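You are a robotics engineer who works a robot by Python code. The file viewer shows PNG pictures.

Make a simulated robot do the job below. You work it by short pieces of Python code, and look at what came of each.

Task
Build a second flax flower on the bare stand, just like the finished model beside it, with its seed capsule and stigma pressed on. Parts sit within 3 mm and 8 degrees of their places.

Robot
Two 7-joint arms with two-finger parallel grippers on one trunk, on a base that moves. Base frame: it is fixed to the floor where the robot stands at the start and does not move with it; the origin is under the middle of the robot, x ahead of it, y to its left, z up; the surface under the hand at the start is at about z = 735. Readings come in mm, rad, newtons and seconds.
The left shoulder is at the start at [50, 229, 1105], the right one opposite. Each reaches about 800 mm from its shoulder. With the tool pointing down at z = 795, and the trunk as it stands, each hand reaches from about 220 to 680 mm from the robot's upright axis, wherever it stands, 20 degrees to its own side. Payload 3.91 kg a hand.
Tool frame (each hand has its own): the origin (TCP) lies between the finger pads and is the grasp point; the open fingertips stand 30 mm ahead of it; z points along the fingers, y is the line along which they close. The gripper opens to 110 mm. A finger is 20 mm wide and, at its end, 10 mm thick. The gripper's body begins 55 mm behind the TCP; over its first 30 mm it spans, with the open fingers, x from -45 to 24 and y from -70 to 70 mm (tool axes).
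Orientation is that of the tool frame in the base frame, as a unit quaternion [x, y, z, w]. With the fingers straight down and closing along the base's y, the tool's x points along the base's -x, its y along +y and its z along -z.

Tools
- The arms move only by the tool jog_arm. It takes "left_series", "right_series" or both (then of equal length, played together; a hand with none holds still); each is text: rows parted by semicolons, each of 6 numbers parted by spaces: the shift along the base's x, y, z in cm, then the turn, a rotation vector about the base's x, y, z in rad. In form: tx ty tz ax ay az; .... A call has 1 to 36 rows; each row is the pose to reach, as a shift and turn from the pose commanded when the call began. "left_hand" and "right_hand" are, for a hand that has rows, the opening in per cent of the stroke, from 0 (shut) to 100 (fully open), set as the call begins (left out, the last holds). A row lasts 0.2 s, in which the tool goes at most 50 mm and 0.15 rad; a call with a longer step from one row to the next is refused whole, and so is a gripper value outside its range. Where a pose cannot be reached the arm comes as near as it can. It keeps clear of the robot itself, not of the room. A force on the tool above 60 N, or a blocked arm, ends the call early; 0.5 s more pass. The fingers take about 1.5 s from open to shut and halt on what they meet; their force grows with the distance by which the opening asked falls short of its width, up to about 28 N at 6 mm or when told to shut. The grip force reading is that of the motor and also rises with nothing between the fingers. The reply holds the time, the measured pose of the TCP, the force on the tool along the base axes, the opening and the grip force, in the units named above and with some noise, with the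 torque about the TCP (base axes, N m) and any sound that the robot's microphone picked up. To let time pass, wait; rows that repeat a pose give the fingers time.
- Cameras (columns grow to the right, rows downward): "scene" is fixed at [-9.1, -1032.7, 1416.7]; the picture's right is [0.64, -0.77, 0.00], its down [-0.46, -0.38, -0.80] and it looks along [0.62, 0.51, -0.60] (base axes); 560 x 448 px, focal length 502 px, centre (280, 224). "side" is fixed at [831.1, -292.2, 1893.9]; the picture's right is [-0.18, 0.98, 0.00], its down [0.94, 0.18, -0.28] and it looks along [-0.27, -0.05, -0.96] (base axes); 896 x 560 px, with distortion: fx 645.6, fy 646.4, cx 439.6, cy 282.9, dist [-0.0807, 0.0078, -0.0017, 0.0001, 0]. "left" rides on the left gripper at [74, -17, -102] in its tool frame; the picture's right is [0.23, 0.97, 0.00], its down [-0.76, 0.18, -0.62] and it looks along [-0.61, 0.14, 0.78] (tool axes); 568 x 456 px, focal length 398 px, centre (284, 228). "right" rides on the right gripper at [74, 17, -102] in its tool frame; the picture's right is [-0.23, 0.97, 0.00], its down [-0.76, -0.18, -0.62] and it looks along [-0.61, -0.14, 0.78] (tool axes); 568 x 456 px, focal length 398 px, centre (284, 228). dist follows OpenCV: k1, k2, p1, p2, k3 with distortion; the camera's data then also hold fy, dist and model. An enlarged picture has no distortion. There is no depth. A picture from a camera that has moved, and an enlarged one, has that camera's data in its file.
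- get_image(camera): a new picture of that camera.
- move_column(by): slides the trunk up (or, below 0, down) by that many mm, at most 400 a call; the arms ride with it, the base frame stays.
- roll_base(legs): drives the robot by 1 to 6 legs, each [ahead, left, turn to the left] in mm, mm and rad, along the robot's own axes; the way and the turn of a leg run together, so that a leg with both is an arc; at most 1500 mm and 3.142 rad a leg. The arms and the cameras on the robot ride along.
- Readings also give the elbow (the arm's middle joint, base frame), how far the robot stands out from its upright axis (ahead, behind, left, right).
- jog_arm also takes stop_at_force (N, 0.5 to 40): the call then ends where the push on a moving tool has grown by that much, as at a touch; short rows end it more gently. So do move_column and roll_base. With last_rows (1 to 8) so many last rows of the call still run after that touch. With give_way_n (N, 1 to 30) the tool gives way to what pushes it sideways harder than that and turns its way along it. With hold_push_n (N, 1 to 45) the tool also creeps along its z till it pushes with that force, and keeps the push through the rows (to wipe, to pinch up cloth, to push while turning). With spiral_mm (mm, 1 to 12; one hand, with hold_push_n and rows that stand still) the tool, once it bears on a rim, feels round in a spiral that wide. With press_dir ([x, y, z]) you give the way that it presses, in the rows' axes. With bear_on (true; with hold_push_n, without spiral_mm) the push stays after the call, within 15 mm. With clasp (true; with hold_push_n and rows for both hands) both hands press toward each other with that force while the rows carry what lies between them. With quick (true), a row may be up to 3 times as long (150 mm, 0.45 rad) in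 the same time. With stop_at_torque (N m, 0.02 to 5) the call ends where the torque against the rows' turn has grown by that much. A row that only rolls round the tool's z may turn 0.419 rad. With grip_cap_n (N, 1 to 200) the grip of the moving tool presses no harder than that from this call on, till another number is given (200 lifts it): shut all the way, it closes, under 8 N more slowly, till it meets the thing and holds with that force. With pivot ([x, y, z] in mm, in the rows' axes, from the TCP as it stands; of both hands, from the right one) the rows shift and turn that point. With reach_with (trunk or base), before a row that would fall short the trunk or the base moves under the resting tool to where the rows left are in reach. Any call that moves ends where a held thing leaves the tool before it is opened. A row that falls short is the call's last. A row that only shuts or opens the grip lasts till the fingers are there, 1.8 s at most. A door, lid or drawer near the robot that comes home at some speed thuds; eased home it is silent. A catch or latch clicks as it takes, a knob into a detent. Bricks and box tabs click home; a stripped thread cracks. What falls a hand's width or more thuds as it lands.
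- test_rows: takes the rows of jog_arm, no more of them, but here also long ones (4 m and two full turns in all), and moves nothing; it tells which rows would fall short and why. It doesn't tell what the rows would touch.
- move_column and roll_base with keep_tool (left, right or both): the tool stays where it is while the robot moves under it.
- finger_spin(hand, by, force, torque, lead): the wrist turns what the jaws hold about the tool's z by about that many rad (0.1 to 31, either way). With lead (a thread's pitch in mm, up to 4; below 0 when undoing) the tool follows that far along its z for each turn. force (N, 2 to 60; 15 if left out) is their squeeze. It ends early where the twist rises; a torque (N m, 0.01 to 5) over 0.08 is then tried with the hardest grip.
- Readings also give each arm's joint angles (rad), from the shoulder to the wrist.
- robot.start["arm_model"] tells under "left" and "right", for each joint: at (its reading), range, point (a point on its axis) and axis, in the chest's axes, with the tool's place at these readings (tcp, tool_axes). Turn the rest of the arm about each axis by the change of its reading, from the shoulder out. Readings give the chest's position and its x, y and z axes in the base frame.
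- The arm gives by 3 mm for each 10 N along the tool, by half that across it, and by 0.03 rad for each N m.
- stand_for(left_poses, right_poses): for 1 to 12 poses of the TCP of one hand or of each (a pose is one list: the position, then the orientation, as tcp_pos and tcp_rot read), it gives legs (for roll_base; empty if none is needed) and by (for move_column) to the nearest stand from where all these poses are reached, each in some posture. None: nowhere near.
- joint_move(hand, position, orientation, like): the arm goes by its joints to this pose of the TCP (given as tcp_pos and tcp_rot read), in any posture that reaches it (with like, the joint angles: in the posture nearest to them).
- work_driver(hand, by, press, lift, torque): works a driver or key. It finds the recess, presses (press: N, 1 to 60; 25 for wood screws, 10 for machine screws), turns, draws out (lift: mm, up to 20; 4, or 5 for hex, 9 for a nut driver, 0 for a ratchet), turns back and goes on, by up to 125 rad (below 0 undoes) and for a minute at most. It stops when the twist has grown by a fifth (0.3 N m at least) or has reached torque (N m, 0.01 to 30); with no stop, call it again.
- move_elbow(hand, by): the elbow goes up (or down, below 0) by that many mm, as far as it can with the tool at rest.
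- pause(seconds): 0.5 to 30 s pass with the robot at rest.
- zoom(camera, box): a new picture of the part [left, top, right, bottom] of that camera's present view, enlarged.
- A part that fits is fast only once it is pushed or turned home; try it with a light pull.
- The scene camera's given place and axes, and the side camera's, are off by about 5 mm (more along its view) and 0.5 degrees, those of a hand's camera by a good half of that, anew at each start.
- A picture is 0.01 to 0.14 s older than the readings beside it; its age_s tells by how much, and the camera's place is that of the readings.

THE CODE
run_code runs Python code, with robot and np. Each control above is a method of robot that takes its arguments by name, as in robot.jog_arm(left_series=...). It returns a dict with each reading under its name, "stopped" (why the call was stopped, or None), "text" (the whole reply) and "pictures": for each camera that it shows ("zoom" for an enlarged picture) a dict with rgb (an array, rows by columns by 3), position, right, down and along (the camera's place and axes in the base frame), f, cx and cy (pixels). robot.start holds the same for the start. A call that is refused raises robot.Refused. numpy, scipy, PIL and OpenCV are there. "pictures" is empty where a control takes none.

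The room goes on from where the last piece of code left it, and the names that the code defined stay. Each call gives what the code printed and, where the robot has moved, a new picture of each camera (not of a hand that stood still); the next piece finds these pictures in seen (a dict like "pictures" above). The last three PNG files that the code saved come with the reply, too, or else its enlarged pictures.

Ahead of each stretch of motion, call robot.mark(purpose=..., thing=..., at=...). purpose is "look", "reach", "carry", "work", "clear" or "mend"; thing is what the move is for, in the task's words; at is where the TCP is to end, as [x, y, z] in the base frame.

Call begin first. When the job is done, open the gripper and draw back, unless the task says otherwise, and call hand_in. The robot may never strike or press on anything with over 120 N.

Request:
begin()

```text
The code runs in /workdir/runs/start0.
clock: 0.0
left_tcp_pos: [455.5, -40.0, 1074.7]
left_tcp_rot: [-0.001, 1.0, 0.0, -0.001]
left_contact_force: [0.5, -0.1, -1.2]
left_ft_torque: [0.01, -0.01, 0.03]
left_finger_gap: 109.9
left_grasp_force: 0.0
left_joint angles: [1.878, 0.075, -1.473, 1.29, -1.304, 1.768, -1.885]
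left_elbow: [346.5, 233.2, 1201.0]
right_tcp_pos: [348.1, -450.4, 1059.7]
right_tcp_rot: [-0.001, 1.0, 0.0, 0.0]
right_contact_force: [-0.7, -0.5, 0.0]
right_ft_torque: [-0.02, -0.01, 0.02]
right_finger_gap: 110.1
right_grasp_force: 0.0
right_joint angles: [0.117, 2.079, -0.038, 1.85, 2.08, -1.517, 0.225]
right_elbow: [49.2, -499.3, 1254.7]
trunk travel left (down, up): [-325.0, 178.0]
robot x, y, heading: [0.0, -0.4, -0.003]
stands out: [500.0, 295.0, 295.0, 568.0]
chest position: [0.3, 0.4, 1105.2]
chest axes: [[1.0, 0.0, 0.0], [0.0, 1.0, 0.0], [0.0, 0.0, 1.0]]
at 0 s; pictures: scene, right, left, side
```

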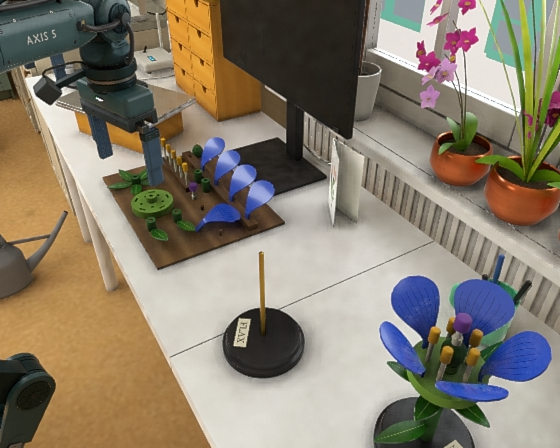

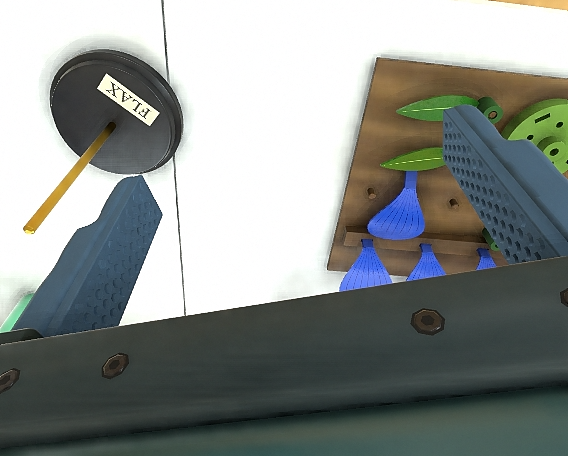

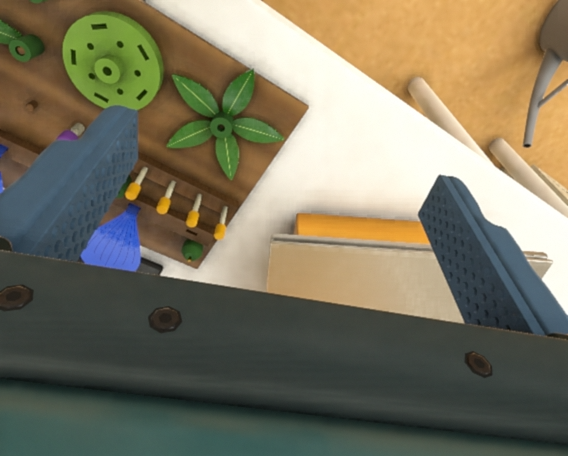

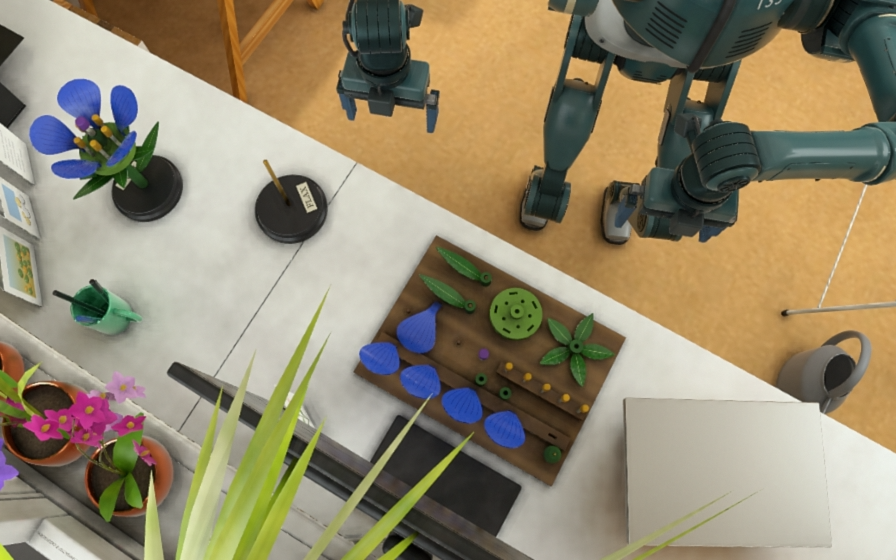

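```python
import os
print(os.getcwd(), os.listdir('.'))
print(robot.start.keys())
print(robot.start['arm_model'])
from PIL import Image
def save(p,name):
    Image.fromarray(np.asarray(p['rgb']).astype(np.uint8)).save(name)
Z={}
def zoom(cam,box,name):
    r=robot.zoom(camera=cam,box=box)
    p=r['pictures']['zoom']
    Z[name]=p
    save(p,name+'.png')
    print(name,p['rgb'].shape,{k:v for k,v in p.items() if k!='rgb'})
    return p
zoom('side',[340,220,640,500],'s_tray')
zoom('side',[15,65,205,235],'s_model')
zoom('scene',[360,255,560,448],'c_model')
```

```text
/workdir/runs/start0 ['now.json', '.link', '.new', '.mark', '.shown', 'printed.txt', 'pics']
dict_keys(['stopped', 'text', 'clock', 'left_tcp_pos', 'left_tcp_rot', 'left_contact_force', 'left_ft_torque', 'left_finger_gap', 'left_grasp_force', 'left_joint angles', 'left_elbow', 'right_tcp_pos', 'right_tcp_rot', 'right_contact_force', 'right_ft_torque', 'right_finger_gap', 'right_grasp_force', 'right_joint angles', 'right_elbow', 'trunk travel left (down, up)', 'robot x, y, heading', 'stands out', 'chest position', 'chest axes', 'pictures', 'arm_model'])
{'left': {'at': [1.87885, 0.07522, -1.47253, 1.28962, -1.30446, 1.76767, -1.88513], 'range': [[-1.15192, 2.96706], [-0.40143, 2.56563], [-2.56563, 2.56563], [0.03491, 2.51327], [-2.86234, 2.86234], [-2.00713, 2.00713], [-3.00197, 3.00197]], 'point': [[50.0, 164.6, 0.0], [50.0, 229.0, 0.0], [138.4, 236.0, 28.1], [345.4, 232.4, 96.0], [392.6, 149.9, 120.0], [454.5, -40.4, 159.8], [454.5, -40.4, 104.8]], 'axis': [[0.0, -1.0, 0.0], [-0.3032, 0.0, 0.9529], [-0.9502, -0.0751, -0.3023], [0.3087, -0.0978, -0.9461], [-0.3035, 0.9326, -0.1955], [0.9509, 0.3095, 0.0002], [-0.0001, -0.0001, 1.0]], 'slides': [False, False, False, False, False, False, False], 'tcp': [454.5,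 -40.3, -30.2], 'tool_axes': [[-1.0, -0.0003, -0.0001], [-0.0003, 1.0, 0.0001], [0.0001, 0.0001, -1.0]]}, 'right': {'at': [0.11641, 2.07851, -0.0391, 1.8497, 2.08026, -1.51669, 0.22462], 'range': [[-1.15192, 2.96706], [-0.40143, 2.56563], [-2.56563, 2.56563], [0.03491, 2.51327], [-2.86234, 2.86234], [-2.00713, 2.00713], [-3.00197, 3.00197]], 'point': [[50.0, -164.6, 0.0], [50.0, -229.0, 0.0], [44.8, -310.3, 44.9], [52.4, -500.3, 151.3], [150.3, -495.8, 155.9], [348.9, -450.5, 144.9], [348.9, -450.5, 89.9]], 'axis': [[0.0, -1.0, 0.0], [-0.9932, 0.0, -0.1161], [-0.0564, -0.8738, 0.4829], [-0.0626, 0.4858, 0.8718], [0.9735, 0.2223, -0.054], [0.2226, -0.9749, -0.0001], [0.0, 0.0001, -1.0]], 'slides': [False, False, False, False, False, False, False], 'tcp': [348.9, -450.5, -45.1], 'tool_axes': [[-1.0, 0.0001, 0.0], [0.0001, 1.0, 0.0001], [0.0, 0.0001, -1.0]]}}
s_tray (563, 896, 3) {'position': array([ 831.1, -292.2, 1893.9]), 'right': array([-0.1826,  0.9832,  0.    ]), 'down': array([ 0.9449,  0.1755, -0.2765]), 'along': array([-0.2719, -0.0505, -0.961 ]), 'f': 1278.9, 'cx': 345.6, 'cy': 125.2, 'age_s': 0.116}
s_model (563, 896, 3) {'position': array([ 831.1, -292.2, 1893.9]), 'right': array([-0.1826,  0.9832,  0.    ]), 'down': array([ 0.9449,  0.1755, -0.2765]), 'along': array([-0.2719, -0.0505, -0.961 ]), 'f': 2033.4, 'cx': 1521.2, 'cy': 715.0, 'age_s': 0.116}
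c_model (448, 560, 3) {'position': array([   -9.1, -1032.7,  1416.7]), 'right': array([ 0.6385, -0.7696,  0.    ]), 'down': array([-0.4603, -0.3819, -0.8014]), 'along': array([ 0.6167,  0.5117, -0.5981]), 'f': 1166.3, 'cx': -89.9, 'cy': -72.0, 'age_s': 0.103}
at 0 s; pictures: s_tray.png, s_model.png, c_model.png
```

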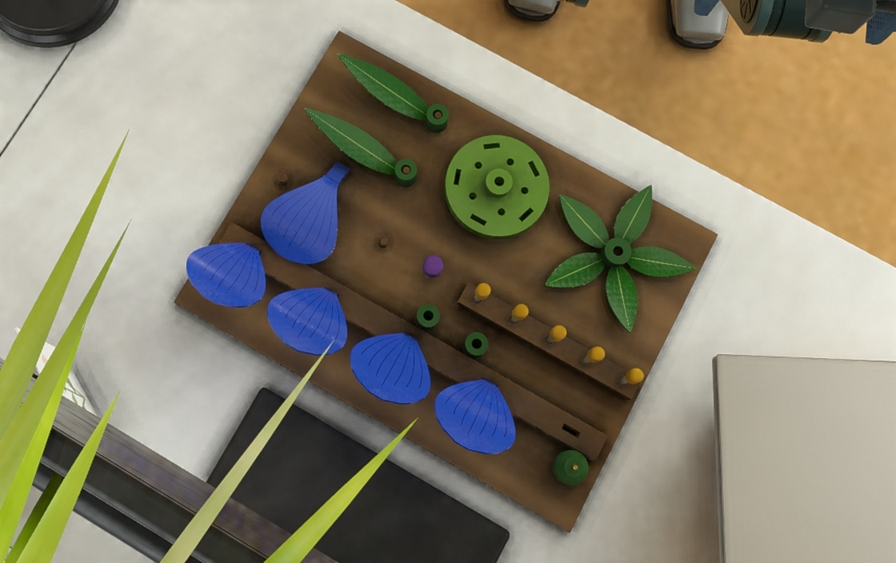

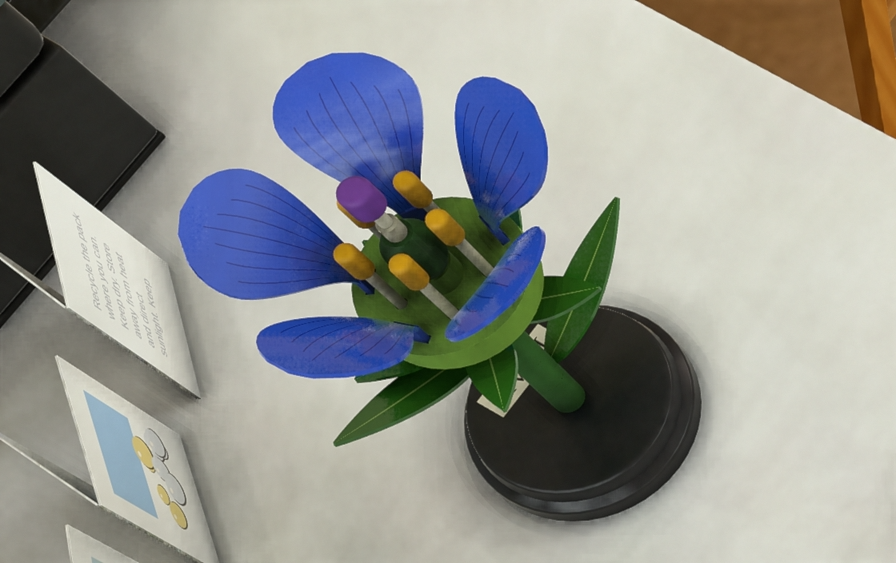

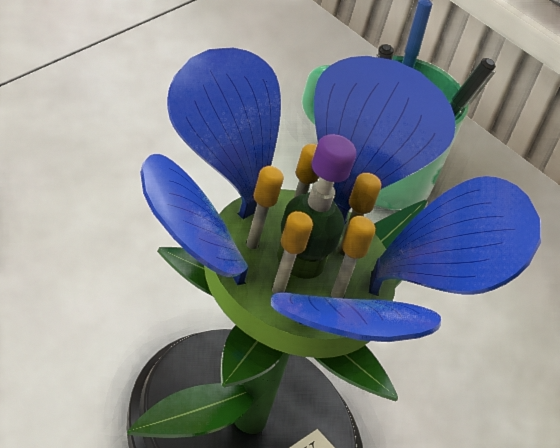

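```python
zoom('scene',[95,125,295,275],'c_tray')
zoom('scene',[205,240,325,385],'c_stand')
zoom('side',[240,145,345,255],'s_stand')
```

```text
c_tray (448, 560, 3) {'position': array([   -9.1, -1032.7,  1416.7]), 'right': array([ 0.6385, -0.7696,  0.    ]), 'down': array([-0.4603, -0.3819, -0.8014]), 'along': array([ 0.6167,  0.5117, -0.5981]), 'f': 1406.8, 'cx': 518.0, 'cy': 291.2, 'age_s': 0.103}
c_stand (448, 560, 3) {'position': array([   -9.1, -1032.7,  1416.7]), 'right': array([ 0.6385, -0.7696,  0.    ]), 'down': array([-0.4603, -0.3819, -0.8014]), 'along': array([ 0.6167,  0.5117, -0.5981]), 'f': 1552.4, 'cx': 326.3, 'cy': -49.4, 'age_s': 0.103}
s_stand (563, 896, 3) {'position': array([ 831.1, -292.2, 1893.9]), 'right': array([-0.1826,  0.9832,  0.    ]), 'down': array([ 0.9449,  0.1755, -0.2765]), 'along': array([-0.2719, -0.0505, -0.961 ]), 'f': 3269.0, 'cx': 1198.7, 'cy': 704.1, 'age_s': 0.116}
at 0 s; pictures: c_tray.png, c_stand.png, s_stand.png
```

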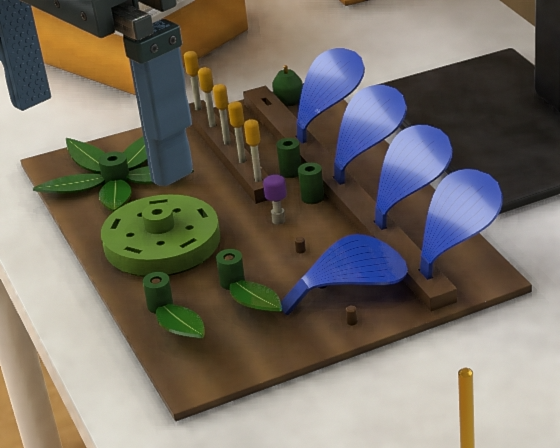

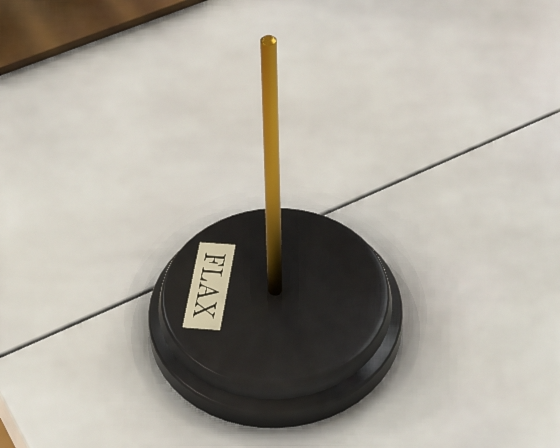

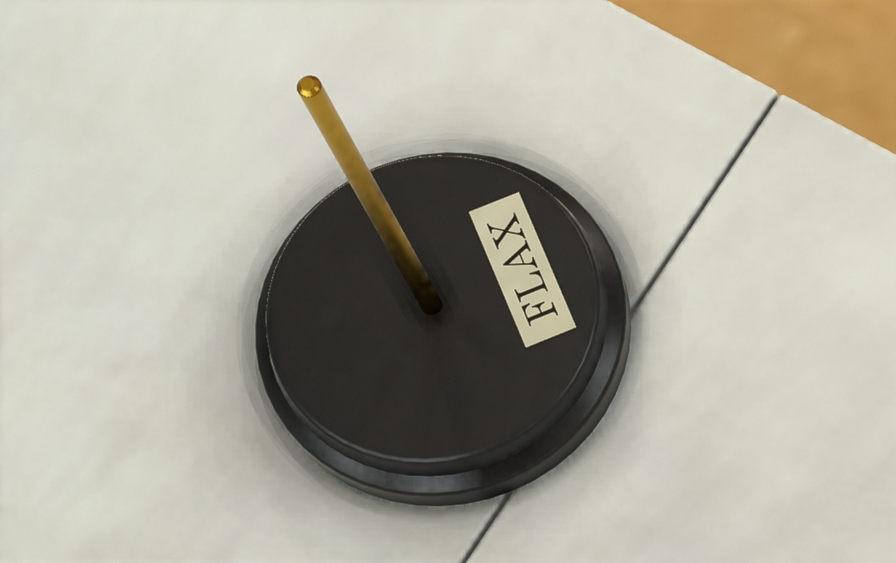

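```python
zoom('scene',[140,130,235,215],'c_tray2')
zoom('right',[320,40,568,300],'r_tray')
zoom('left',[0,0,320,280],'l_tray')
```

```text
c_tray2 (448, 560, 3) {'position': array([   -9.1, -1032.7,  1416.7]), 'right': array([ 0.6385, -0.7696,  0.    ]), 'down': array([-0.4603, -0.3819, -0.8014]), 'along': array([ 0.6167,  0.5117, -0.5981]), 'f': 2648.2, 'cx': 767.5, 'cy': 495.4, 'age_s': 0.103}
r_tray (456, 568, 3) {'position': array([ 273.5, -435.8, 1161.4]), 'right': array([ 0.2256,  0.9742, -0.0011]), 'down': array([ 0.7619, -0.1757,  0.6235]), 'along': array([ 0.6072, -0.1415, -0.7819]), 'f': 698.2, 'cx': 69.9, 'cy': 329.7, 'age_s': 0.041}
l_tray (456, 568, 3) {'position': array([ 382.8,  -58.1, 1176.4]), 'right': array([-2.292e-01,  9.734e-01,  1.000e-04]), 'down': array([0.7608, 0.179 , 0.6238]), 'along': array([ 0.6072,  0.143 , -0.7816]), 'f': 648.3, 'cx': 462.5, 'cy': 371.3, 'age_s': 0.027}
at 0 s; pictures: c_tray2.png, r_tray.png, l_tray.png
```

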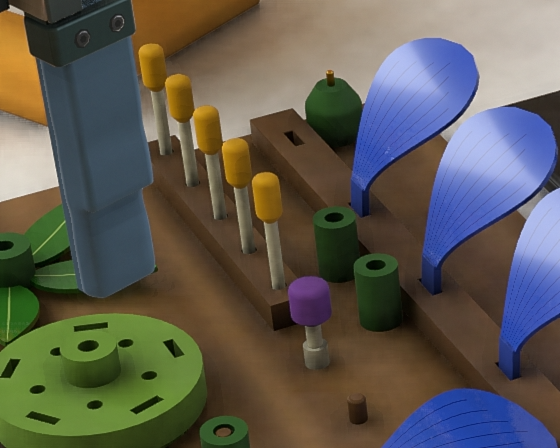

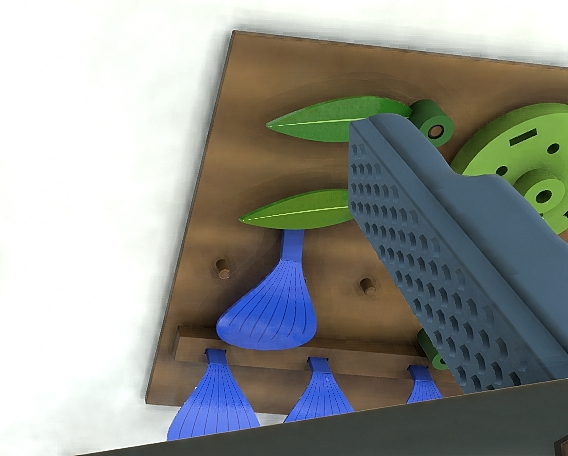

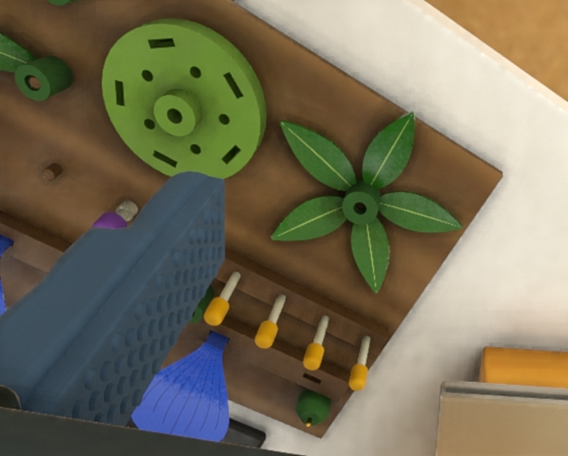

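```python
zoom('scene',[385,355,485,448],'c_model2')
zoom('side',[65,130,190,225],'s_model2')
zoom('side',[55,100,150,185],'s_model3')
```

```text
c_model2 (448, 560, 3) {'position': array([   -9.1, -1032.7,  1416.7]), 'right': array([ 0.6385, -0.7696,  0.    ]), 'down': array([-0.4603, -0.3819, -0.8014]), 'along': array([ 0.6167,  0.5117, -0.5981]), 'f': 2420.4, 'cx': -466.7, 'cy': -631.1, 'age_s': 0.103}
s_model2 (563, 896, 3) {'position': array([ 831.1, -292.2, 1893.9]), 'right': array([-0.1826,  0.9832,  0.    ]), 'down': array([ 0.9449,  0.1755, -0.2765]), 'along': array([-0.2719, -0.0505, -0.961 ]), 'f': 3679.4, 'cx': 2270.8, 'cy': 895.9, 'age_s': 0.116}
s_model3 (563, 896, 3) {'position': array([ 831.1, -292.2, 1893.9]), 'right': array([-0.1826,  0.9832,  0.    ]), 'down': array([ 0.9449,  0.1755, -0.2765]), 'along': array([-0.2719, -0.0505, -0.961 ]), 'f': 4064.9, 'cx': 2631.0, 'cy': 1188.5, 'age_s': 0.116}
at 0 s; pictures: c_model2.png, s_model2.png, s_model3.png
```

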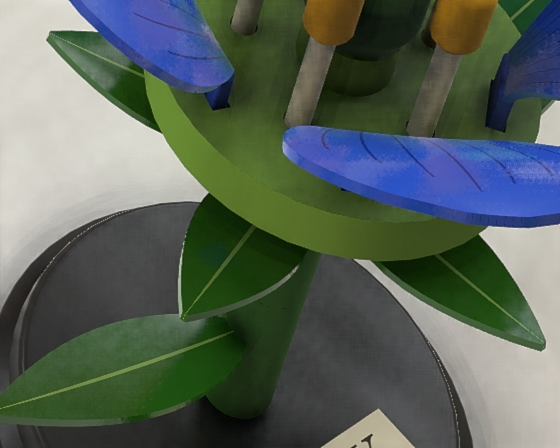

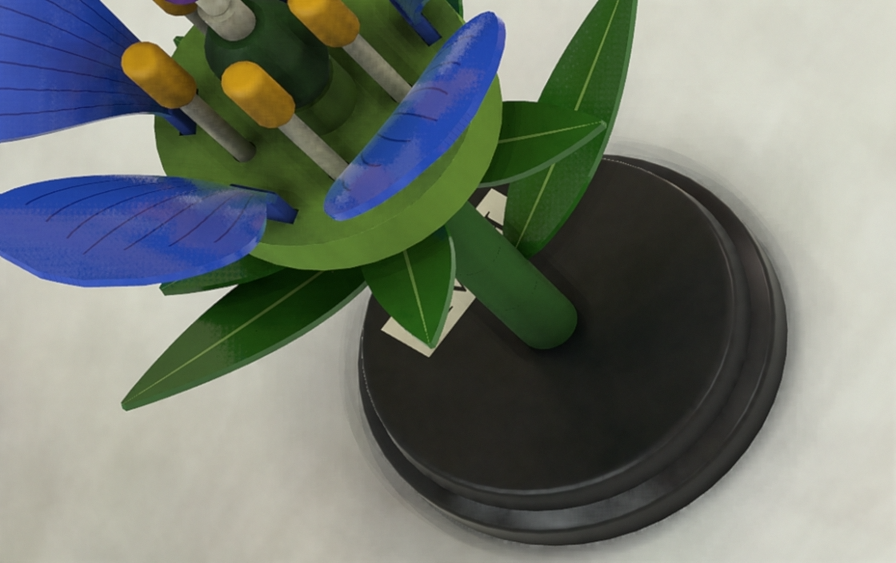

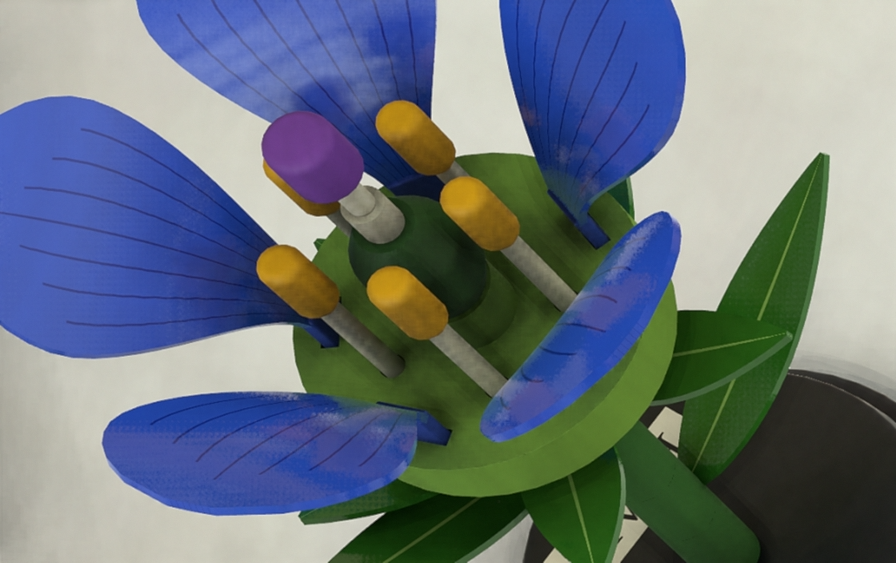

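```python
def ray(p,u,v):
    d=np.array(p['along'])+np.array(p['right'])*(u-p['cx'])/p['f']+np.array(p['down'])*(v-p['cy'])/p['f']
    return np.array(p['position'],float), d/np.linalg.norm(d)
def P_(p): return Z[p] if isinstance(p,str) else p
def tri(*obs):
    A=np.zeros((3,3));b=np.zeros(3);rs=[]
    for p,u,v in obs:
        o,d=ray(P_(p),u,v);M=np.eye(3)-np.outer(d,d);A+=M;b+=M@o;rs.append((o,d))
    X=np.linalg.solve(A,b)
    return X.round(1),[round(float(np.linalg.norm(np.cross(X-o,d))),1) for o,d in rs]
def onz(p,u,v,z):
    o,d=ray(P_(p),u,v);return (o+d*(z-o[2])/d[2]).round(1)
def proj(p,X):
    p=P_(p);X=np.asarray(X,float)-np.array(p['position']);zz=X@np.array(p['along'])
    return np.stack([p['cx']+p['f']*(X@np.array(p['right']))/zz,p['cy']+p['f']*(X@np.array(p['down']))/zz],-1)
print('rod top',tri(('c_stand',268.5,40),('s_stand',309,86)))
print('rod bot',tri(('c_stand',275,290),('s_stand',432,305)))
print('label',tri(('c_stand',200,242),('s_stand',577,327)),tri(('c_stand',236,244),('s_stand',527,347)),tri(('c_stand',221,330),('s_stand',469,211)),tri(('c_stand',183,328),('s_stand',519,192)))
print('tray corners',tri(('c_tray',176,414),('s_tray',339,32)),tri(('c_tray',531,287),('s_tray',175,301)),tri(('c_tray',21,160),('s_tray',717,235),('l_tray',502,173)))
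print('disc hub',tri(('c_tray',157,212),('s_tray',499,181),('l_tray',174,116),('r_tray',544,196)))
print('calyx hub',tri(('c_tray',113,159),('s_tray',618,251),('l_tray',360,208)))
print('leaf1 hub',tri(('c_tray',157,278),('s_tray',437,114),('r_tray',436,131)))
print('leaf2 hub',tri(('c_tray',229,256),('s_tray',406,169),('l_tray',33,82)))
print('sp1',tri(('c_tray',310,168),('s_tray',428,315)))
print('sp2',tri(('c_tray',288,144),('s_tray',477,344)))
print('stigma',tri(('c_tray',274,181),('s_tray',433,264)))
print('caps',tri(('c_tray',286,67),('s_tray',575,467),('l_tray',309,425)))
print('model stigma',tri(('c_model',334,146),('s_model3',300,143)))
```

```text
rod top (array([ 409.2, -656. ,  944.3]), [4.5, 4.5])
rod bot (array([ 409.5, -655.9,  767.9]), [5.0, 5.0])
label (array([ 408.4, -601. ,  768.3]), [4.8, 4.8]) (array([ 419.8, -617.4,  768.6]), [4.6, 4.6]) (array([ 370.3, -651.9,  768.3]), [4.6, 4.6]) (array([ 358.9, -635.4,  767.7]), [4.8, 4.8])
tray corners (array([ 414.2, -372.3,  749.7]), [4.6, 4.6]) (array([ 693.3, -469.2,  749.1]), [4.6, 4.6]) (array([543.4,   4.1, 749.9]), [4.2, 6.9, 3.4])
disc hub (array([ 539.1, -200.1,  780. ]), [5.3, 6.7, 3.3, 4.8])
calyx hub (array([580.2, -85.7, 769. ]), [3.7, 6.5, 3.5])
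leaf1 hub (array([ 483.9, -267.1,  775.9]), [4.9, 6.3, 5.4])
leaf2 hub (array([ 543. , -283.4,  774.1]), [4.2, 6.8, 3.9])
sp1 (array([ 668.8, -245.8,  783.1]), [4.6, 4.6])
sp2 (array([ 685.5, -200.1,  781.7]), [4.6, 4.6])
stigma (array([ 625.6, -249.3,  792.3]), [4.6, 4.6])
caps (array([ 773.1, -100.8,  785.7]), [3.8, 6.7, 4.1])
model stigma (array([ 418.2, -947.5, 1002.2]), [5.3, 5.3])
at 0 s; pictures: none, as the robot has not moved
```

```python
zoom('side',[385,235,535,345],'s_a')
zoom('side',[490,290,640,400],'s_b')
zoom('side',[345,295,495,410],'s_c')
```

```text
s_a (563, 896, 3) {'position': array([ 831.1, -292.2, 1893.9]), 'right': array([-0.1826,  0.9832,  0.    ]), 'down': array([ 0.9449,  0.1755, -0.2765]), 'along': array([-0.2719, -0.0505, -0.961 ]), 'f': 3302.5, 'cx': 342.9, 'cy': 244.9, 'age_s': 0.116}
s_b (563, 896, 3) {'position': array([ 831.1, -292.2, 1893.9]), 'right': array([-0.1826,  0.9832,  0.    ]), 'down': array([ 0.9449,  0.1755, -0.2765]), 'along': array([-0.2719, -0.0505, -0.961 ]), 'f': 3266.5, 'cx': -192.3, 'cy': -36.1, 'age_s': 0.116}
s_c (563, 896, 3) {'position': array([ 831.1, -292.2, 1893.9]), 'right': array([-0.1826,  0.9832,  0.    ]), 'down': array([ 0.9449,  0.1755, -0.2765]), 'along': array([-0.2719, -0.0505, -0.961 ]), 'f': 3143.9, 'cx': 544.2, 'cy': -58.8, 'age_s': 0.116}
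at 0 s; pictures: s_a.png, s_b.png, s_c.png
```

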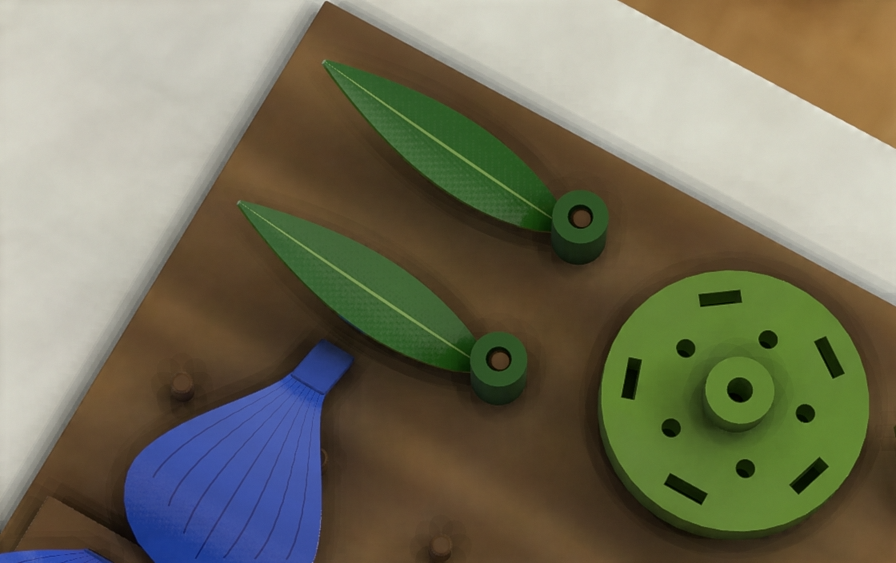

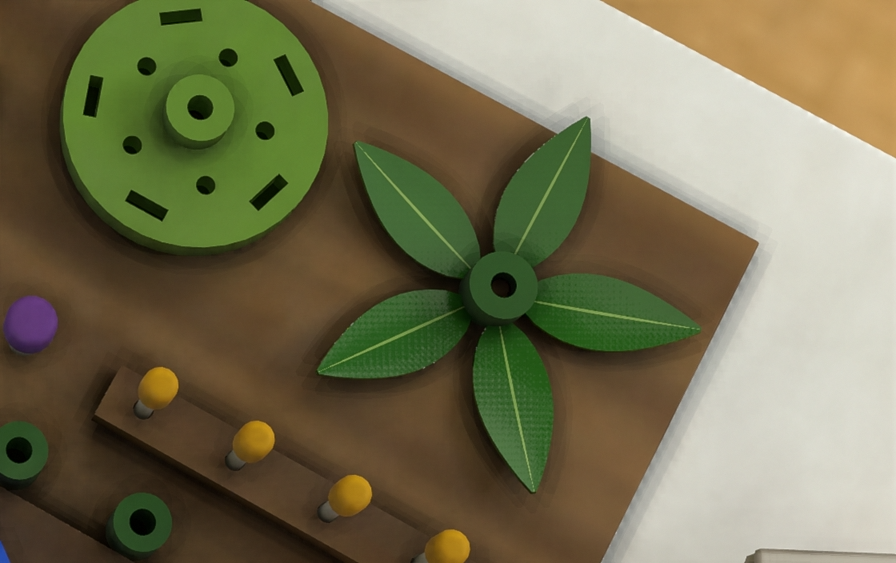

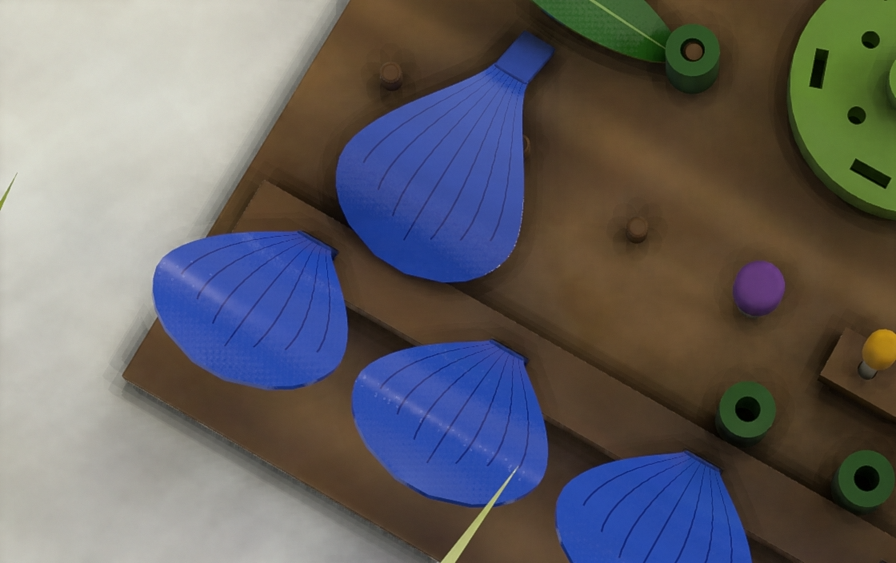

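```python
zoom('scene',[185,165,285,245],'c_a')
zoom('scene',[125,180,220,270],'c_b')
zoom('scene',[80,105,175,200],'c_c')
```

```text
c_a (448, 560, 3) {'position': array([   -9.1, -1032.7,  1416.7]), 'right': array([ 0.6385, -0.7696,  0.    ]), 'down': array([-0.4603, -0.3819, -0.8014]), 'along': array([ 0.6167,  0.5117, -0.5981]), 'f': 2813.7, 'cx': 532.0, 'cy': 330.4, 'age_s': 0.103}
c_b (448, 560, 3) {'position': array([   -9.1, -1032.7,  1416.7]), 'right': array([ 0.6385, -0.7696,  0.    ]), 'down': array([-0.4603, -0.3819, -0.8014]), 'along': array([ 0.6167,  0.5117, -0.5981]), 'f': 2501.0, 'cx': 815.1, 'cy': 219.0, 'age_s': 0.103}
c_c (448, 560, 3) {'position': array([   -9.1, -1032.7,  1416.7]), 'right': array([ 0.6385, -0.7696,  0.    ]), 'down': array([-0.4603, -0.3819, -0.8014]), 'along': array([ 0.6167,  0.5117, -0.5981]), 'f': 2369.4, 'cx': 999.2, 'cy': 561.2, 'age_s': 0.103}
at 0 s; pictures: c_a.png, c_b.png, c_c.png
```

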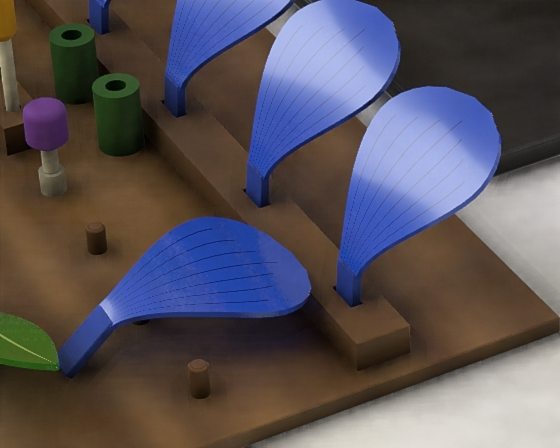

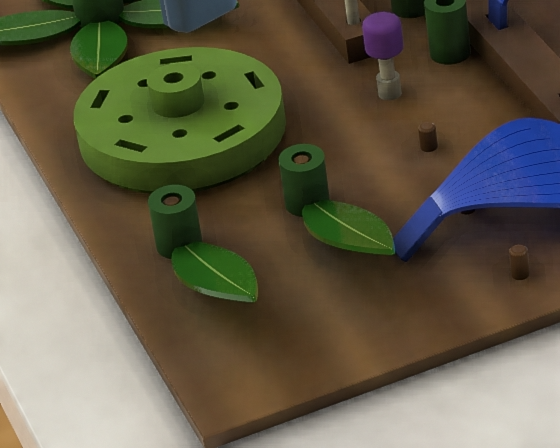

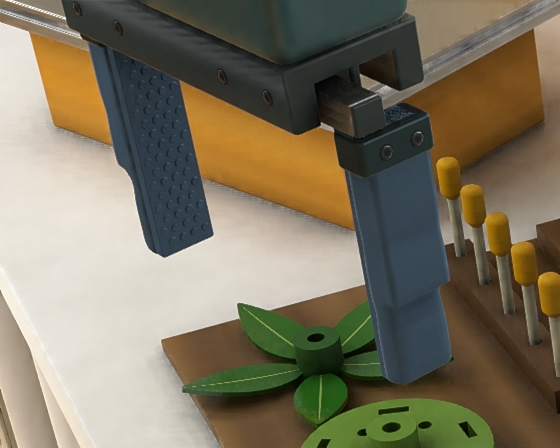

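```python
zoom('side',[320,30,470,140],'s_rh')
zoom('side',[470,370,620,490],'s_d')
zoom('right',[345,145,470,290],'r_pet')
```

```text
s_rh (563, 896, 3) {'position': array([ 831.1, -292.2, 1893.9]), 'right': array([-0.1826,  0.9832,  0.    ]), 'down': array([ 0.9449,  0.1755, -0.2765]), 'along': array([-0.2719, -0.0505, -0.961 ]), 'f': 3223.8, 'cx': 674.1, 'cy': 1277.9, 'age_s': 0.116}
s_d (563, 896, 3) {'position': array([ 831.1, -292.2, 1893.9]), 'right': array([-0.1826,  0.9832,  0.    ]), 'down': array([ 0.9449,  0.1755, -0.2765]), 'along': array([-0.2719, -0.0505, -0.961 ]), 'f': 2951.3, 'cx': -40.7, 'cy': -398.7, 'age_s': 0.116}
r_pet (456, 568, 3) {'position': array([ 273.5, -435.8, 1161.4]), 'right': array([ 0.2256,  0.9742, -0.0011]), 'down': array([ 0.7619, -0.1757,  0.6235]), 'along': array([ 0.6072, -0.1415, -0.7819]), 'f': 1251.9, 'cx': -104.4, 'cy': 261.0, 'age_s': 0.041}
at 0 s; pictures: s_rh.png, s_d.png, r_pet.png
```

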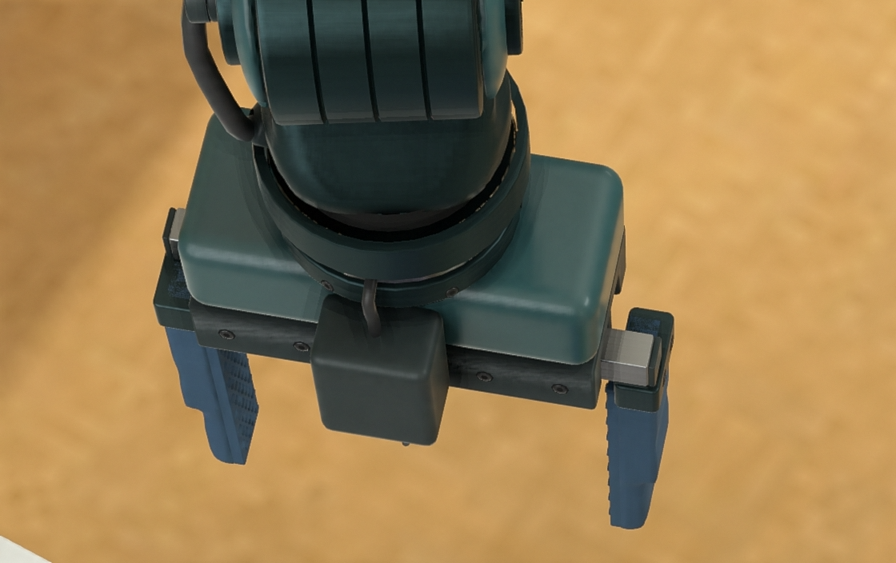

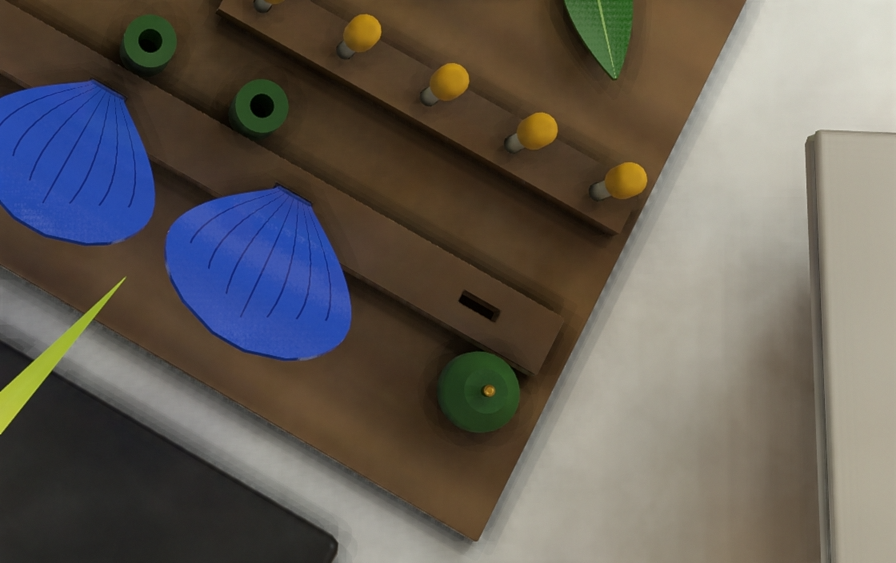

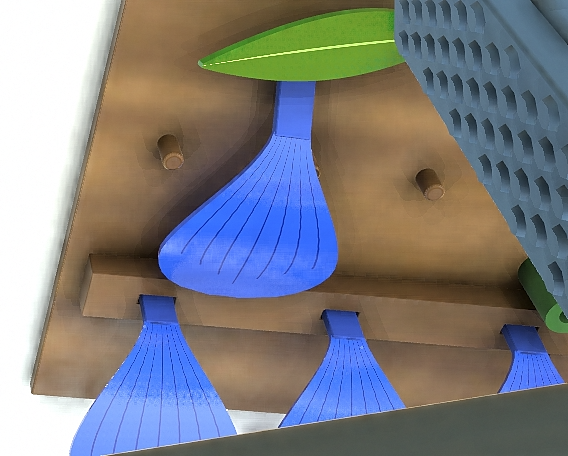

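```python
zoom('right',[10,40,200,245],'r_stand')
zoom('left',[50,0,175,115],'l_disc')
zoom('left',[150,55,320,280],'l_cal')
```

```text
r_stand (456, 568, 3) {'position': array([ 273.5, -435.8, 1161.4]), 'right': array([ 0.2256,  0.9742, -0.0011]), 'down': array([ 0.7619, -0.1757,  0.6235]), 'along': array([ 0.6072, -0.1415, -0.7819]), 'f': 885.5, 'cx': 631.7, 'cy': 418.2, 'age_s': 0.041}
l_disc (456, 568, 3) {'position': array([ 382.8,  -58.1, 1176.4]), 'right': array([-2.292e-01,  9.734e-01,  1.000e-04]), 'down': array([0.7608, 0.179 , 0.6238]), 'along': array([ 0.6072,  0.143 , -0.7816]), 'f': 1578.4, 'cx': 964.0, 'cy': 904.1, 'age_s': 0.027}
l_cal (456, 568, 3) {'position': array([ 382.8,  -58.1, 1176.4]), 'right': array([-2.292e-01,  9.734e-01,  1.000e-04]), 'down': array([0.7608, 0.179 , 0.6238]), 'along': array([ 0.6072,  0.143 , -0.7816]), 'f': 806.8, 'cx': 383.3, 'cy': 350.6, 'age_s': 0.027}
at 0 s; pictures: r_stand.png, l_disc.png, l_cal.png
```

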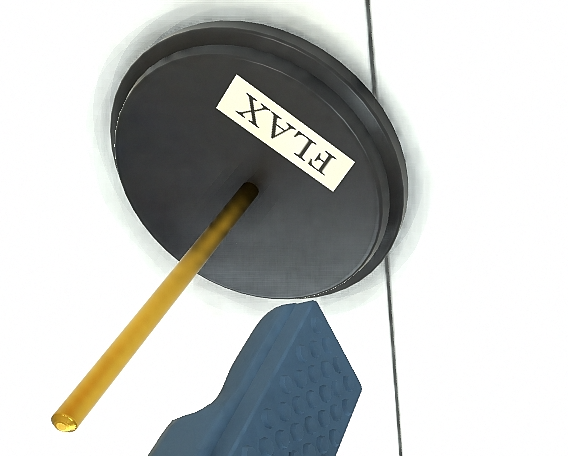

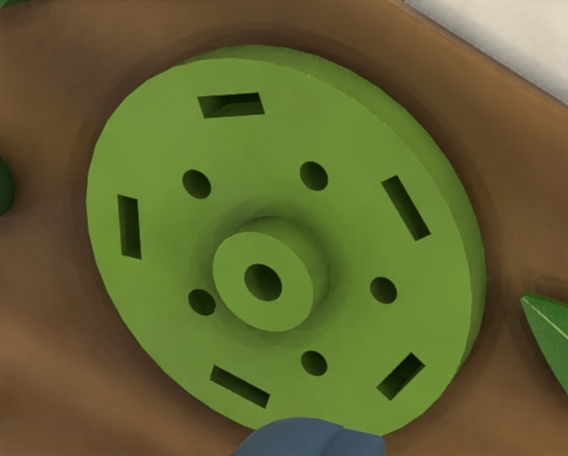

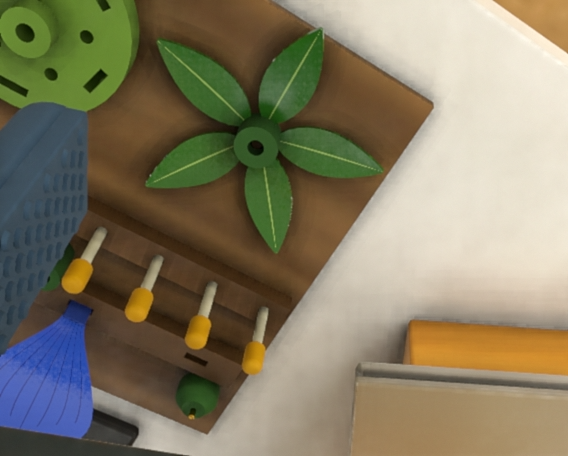

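```python
from scipy.optimize import least_squares
from scipy.spatial.transform import Rotation as Rot
CAM={}
def camof(n): return {'s':'side','c':'scene','l':'left','r':'right'}[n[0]]
OBS={
'rodtop':[('c_stand',268.5,40),('s_stand',309,86),('r_stand',64,422)],
'lab0':[('c_stand',200,242),('s_stand',577,327),('r_stand',356,162)],
'lab1':[('c_stand',236,244),('s_stand',527,347),('r_stand',333,192)],
'lab2':[('c_stand',221,330),('s_stand',469,211),('r_stand',216,107)],
'lab3':[('c_stand',183,328),('s_stand',519,192),('r_stand',236,74)],
'tc0':[('c_b',204,438),('s_a',327,1),('r_tray',233,30)],
'tc1':[('c_a',559,317),('s_c',123,377),('r_pet',31,392)],
'tc2':[('c_c',161,340),('s_b',759,242),('l_cal',434,103)],
'tc3':[('s_d',477,541),('l_cal',207,433)],
'dhub':[('c_b',174,77),('s_a',740,389),('l_disc',263,282),('r_tray',544,196)],
'dh0':[('c_b',125,119),('s_a',685.5,348),('l_disc',196.5,184)],
'dh1':[('c_b',180,133),('s_a',671,427.5),('l_disc',202,302)],
'dh2':[('c_b',231,105.5),('s_a',745.5,468.5),('l_disc',314,363)],
'dh3':[('c_b',208,75),('s_a',805.5,413),('l_disc',383.5,290)],
'dh4':[('s_a',768,339),('l_disc',314,176)],
'chub':[('c_c',316,337.5),('s_b',503.5,284.5),('l_cal',256,148)],
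'lf1':[('c_b',172,194),('s_a',580.5,215),('r_tray',436,131)],
'lf2':[('c_b',301.5,154),('s_a',498.5,357.5),('l_tray',33,82)],
'lt1':[('c_b',256,299),('s_a',324,61),('r_tray',266,126)],
'lt2':[('c_b',394,252),('s_a',238,202),('r_pet',199,64)],
'sp1':[('c_a',116,84),('s_c',747.5,408.5)],
'sp2':[('c_a',72,35),('s_d',262,105)],
'pegA':[('c_a',198,365),('s_c',390,73),('r_pet',173,160)],
'pegB':[('c_a',95,227),('s_c',637,229),('r_pet',433,191)],
'slot5':[('c_tray2',293,138),('s_d',479.5,305.5),('l_cal',196,359)],
'cappin':[('c_tray2',330,72),('s_d',489,391),('l_cal',192,417)],
'st0':[('c_c',238,304),('s_b',700,329),('l_cal',383,171)],
'st1':[('c_c',183,389),('s_b',588,117),('l_cal',322,29)],
'st2':[('c_c',318,427),('s_b',356,142),('l_cal',158,40)],
'mstig':[('c_model',334,146),('s_model3',298,141)],
'mleafA':[('c_model',128,432),('s_model3',824,153)],
'msep':[('c_model2',184,319),('s_model2',604,122)],
}
del OBS['msep']
S=robot.start
def Rq(q): return Rot.from_quat(q).as_matrix()
lt=np.array(S['left_tcp_pos']);rt=np.array(S['right_tcp_pos'])
KN=[('c_c',165,256,lt+[-10,55,-30]),('c_c',213,234,lt+[10,55,-30]),('s_rh',246,463,rt+[10,-55,-30]),('s_rh',611,526,rt+[10,55,-30])]
names=['side','scene','left','right']
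def corr(p,c):
    A=np.array([p['right'],p['down'],p['along']],float).T
    U,_,Vt=np.linalg.svd(A);A=U@Vt
    A2=A@Rot.from_rotvec(c[3:]).as_matrix()
    q=dict(p);q['position']=np.array(p['position'])+A@c[:3];q['right'],q['down'],q['along']=A2.T
    return q
def run_ba(OBS,KN,extra=None,verbose=True):
    keys=list(OBS)
    X0=np.array([tri(*[(Z[n],u,v) for n,u,v in OBS[k]])[0] for k in keys])
    def res(x,det=False):
        cs={n:x[6*i:6*i+6] for i,n in enumerate(names)};X=dict(zip(keys,x[24:].reshape(-1,3)))
        pc={}
        def pic(n):
            if n not in pc: pc[n]=corr(Z[n],cs[camof(n)])
            return pc[n]
        r=[];d={}
        for k in keys:
            for n,u,v in OBS[k]:
                p=pic(n);dist=(X[k]-p['position'])@p['along']
                e=(proj(p,X[k])-[u,v])*dist/p['f'];r+=list(e/0.4);d[(k,n)]=e
        for n,u,v,W in KN:
            p=pic(n);dist=(W-p['position'])@p['along']
            e=(proj(p,W)-[u,v])*dist/p['f'];r+=list(e/1.5);d[('kn',n,u)]=e
        for n in names:
            s=1 if n in('side','scene') else 0.6
            r+=list(cs[n][:3]/(np.array([3,3,5])*s))+list(cs[n][3:]/(0.006*s))
        for g in (['tc0','tc1','tc2','tc3'],['lab0','lab1','lab2','lab3'],['dh0','dh1','dh2','dh3','dh4']):
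            z=np.array([X[k][2] for k in g]);r+=list((z-z.mean())/0.3)
        if extra: r+=extra(X)
        return (cs,X,d) if det else np.array(r)
    s=least_squares(res,np.r_[np.zeros(24),X0.ravel()],loss='soft_l1',x_scale=np.r_[np.tile([1,1,1,.002,.002,.002],4),np.ones(X0.size)])
    cs,X,d=res(s.x,True)
    if verbose:
        for n in names: print(n,cs[n][:3].round(1),np.degrees(cs[n][3:]).round(2))
        print('big',[(k,e.round(1)) for k,e in d.items() if np.abs(e).max()>0.7])
        print('rms',np.sqrt(np.mean([e**2 for e in d.values()])))
    return cs,X
CS,XB=run_ba(OBS,KN)
for k in XB: print(k,XB[k].round(1))
def P_(p): return corr(Z[p],CS[camof(p)]) if isinstance(p,str) else p
```

```text
side [ 0.7 -2.6  6.7] [ 0.11  0.43 -0.36]
scene [ 1.4 -9.5  4.1] [-0.36 -0.17 -0.22]
left [-0.9  0.9 -7.4] [ 0.08 -0.02 -0.18]
right [ 4.8  5.  -3.2] [-0.2   0.03  0.07]
big [(('tc0', 'r_tray'), array([0.6, 1. ])), (('tc2', 'c_c'), array([-0.1,  1.1])), (('tc2', 'l_cal'), array([0.3, 1.2])), (('dh0', 'c_b'), array([24.6,  5.8])), (('dh1', 'c_b'), array([ 23.4, -12.6])), (('dh2', 'c_b'), array([ -9.7, -14.1])), (('dh3', 'c_b'), array([-28.7,   3.2])), (('lf1', 'r_tray'), array([0.1, 0.8])), (('st2', 'l_cal'), array([ 0.4, -0.7])), (('kn', 'c_c', 165), array([-148.8, -176.9])), (('kn', 'c_c', 213), array([-152.9, -174.9])), (('kn', 's_rh', 246), array([-1.8,  1.7])), (('kn', 's_rh', 611), array([-2.8,  1.7]))]
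rms 24.43974810959769
rodtop [ 409.7 -649.2  946.6]
lab0 [ 408.2 -594.2  770.3]
lab1 [ 419.6 -610.7  770.4]
lab2 [ 370.5 -644.8  770.2]
lab3 [ 359.2 -628.6  770.1]
tc0 [ 410.7 -367.1  752.6]
tc1 [ 691.1 -462.9  752.7]
tc2 [538.5   5.9 752.9]
tc3 [818.6 -90.4 752.8]
dhub [ 536.4 -198.8  788.3]
dh0 [ 521.6 -218.3  774.4]
dh1 [ 550.4 -218.9  774. ]
dh2 [ 560.3 -191.8  773.8]
dh3 [ 537.2 -174.2  774.3]
dh4 [ 513.2 -190.8  774.1]
chub [575.6 -84.7 774.3]
lf1 [ 483.3 -262.8  782. ]
lf2 [ 539.2 -281.7  781.1]
lt1 [ 449.9 -360.9  796.7]
lt2 [ 506.  -380.2  796.7]
sp1 [ 664.7 -240.6  784.5]
sp2 [ 680.7 -195.7  783.9]
pegA [ 565.4 -389.   766.5]
pegB [ 605.  -289.8  764.5]
slot5 [ 736.  -103.4  768.4]
cappin [767.1 -99.5 791.1]
st0 [576.5 -14.1 766.7]
st1 [508.7 -61.6 766.1]
st2 [ 532.8 -141.1  765.3]
mstig [ 420.2 -938.9 1004.5]
mleafA [ 322.3 -906.2  846.2]
at 0 s; pictures: none, as the robot has not moved
```

```python
OBS['dh0']=[('c_b',180,133),('s_a',685.5,348),('l_disc',196.5,184)]
OBS['dh1']=[('c_b',231,105.5),('s_a',671,427.5),('l_disc',202,302)]
OBS['dh2']=[('c_b',208,75),('s_a',745.5,468.5),('l_disc',314,363)]
OBS['dh3']=[('s_a',805.5,413),('l_disc',383.5,290)]
OBS['dh4']=[('c_b',125,119),('s_a',768,339),('l_disc',314,176)]
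KN=[('c_c',165,256,rt+[-10,55,-30]),('c_c',213,234,rt+[10,55,-30]),('s_rh',246,463,rt+[10,-55,-30]),('s_rh',611,526,rt+[10,55,-30])]
CS,XB=run_ba(OBS,KN)
a=np.arctan2(*(XB['tc1']-XB['tc0']+XB['tc3']-XB['tc2'])[[1,0]]);b=np.arctan2(*(XB['tc2']-XB['tc0']+XB['tc3']-XB['tc1'])[[1,0]])
print(np.degrees(a),np.degrees(b))
PHI=(a+b-np.pi/2)/2
U=np.array([np.cos(PHI),np.sin(PHI),0]);V=np.array([-np.sin(PHI),np.cos(PHI),0]);W=np.array([0,0,1.])
def uvw(X): X=np.asarray(X,float);return np.array([X@U,X@V,X[2]]).round(1)
def xyz(u,v,z): return u*U+v*V+z*W
for k in XB: print(k,XB[k].round(1),uvw(XB[k]))
```

```text
side [ 0.  -1.1  1.7] [-0.02  0.28 -0.07]
scene [ 3.9 -0.7 -3.9] [-0.47  0.03 -0.11]
left [-0.5 -2.4 -1.3] [ 0.15 -0.08  0.03]
right [0.8 0.3 1.3] [-0.11 -0.13  0.19]
big [(('tc0', 'r_tray'), array([0.7, 1.1])), (('tc2', 'l_cal'), array([0.1, 1.6])), (('lf1', 'r_tray'), array([0.1, 0.8])), (('kn', 'c_c', 213), array([1. , 0.1])), (('kn', 's_rh', 246), array([ 0.8, -0.2])), (('kn', 's_rh', 611), array([-0.7, -0.8]))]
rms 0.2933550073460264
-19.15330764906336 70.86287053242506
rodtop [ 408.3 -656.2  937.3] [ 600.9 -486.   937.3]
lab0 [ 407.  -600.8  758.4] [ 581.6 -434.1  758.4]
lab1 [ 418.5 -617.6  758.5] [ 597.9 -446.2  758.5]
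lab2 [ 368.7 -652.   758.3] [ 562.1 -495.   758.3]
lab3 [ 357.3 -635.5  758.2] [ 545.9 -483.2  758.2]
tc0 [ 410.7 -370.4  739.3] [ 509.5 -215.2  739.3]
tc1 [ 694.5 -468.8  739.4] [ 809.9 -215.1  739.4]
tc2 [541.9   7.4 739.4] [509.5 184.7 739.4]
tc3 [825.5 -91.2 739.3] [809.7 184.5 739.3]
dhub [ 538.8 -200.2  775.4] [574.6 -12.4 775.4]
dh0 [ 523.7 -220.2  760.8] [567.  -36.3 760.8]
dh1 [ 553.1 -220.7  760.8] [594.9 -27.1 760.8]
dh2 [ 562.7 -192.8  760.8] [594.8   2.4 760.8]
dh3 [ 539.3 -175.1  760.8] [566.9  11.4 760.8]
dh4 [ 515.  -191.9  760.8] [549.5 -12.4 760.8]
chub [579.  -84.6 760.8] [574.8 109.9 760.8]
lf1 [ 484.7 -264.9  769.2] [544.8 -91.3 769.2]
lf2 [ 541.2 -284.3  768.1] [604.5 -91.1 768.1]
lt1 [ 450.3 -364.4  784.4] [ 544.9 -196.6  784.4]
lt2 [ 507.1 -384.1  784.4] [ 605.  -196.6  784.4]
sp1 [ 668.7 -243.1  771.4] [711.4 -10.3 771.4]
sp2 [ 685.1 -197.6  770.6] [712.   38.  770.6]
pegA [ 567.3 -393.3  753.7] [ 665.  -185.5  753.7]
pegB [ 607.9 -292.8  751.3] [670.3 -77.3 751.3]
slot5 [ 741.7 -104.1  754.6] [734.9 144.9 754.6]
cappin [ 773.3 -100.3  777.6] [763.4 158.9 777.6]
st0 [580.3 -13.  752.9] [552.4 178.  752.9]
st1 [511.3 -61.  752.5] [503.  110.1 752.5]
st2 [ 535.4 -141.7  751.9] [552.2  41.8 751.9]
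mstig [ 417.2 -949.8  997.1] [ 705.6 -760.5  997.1]
mleafA [ 318.6 -916.5  836.4] [ 601.5 -761.3  836.4]
at 0 s; pictures: none, as the robot has not moved
```

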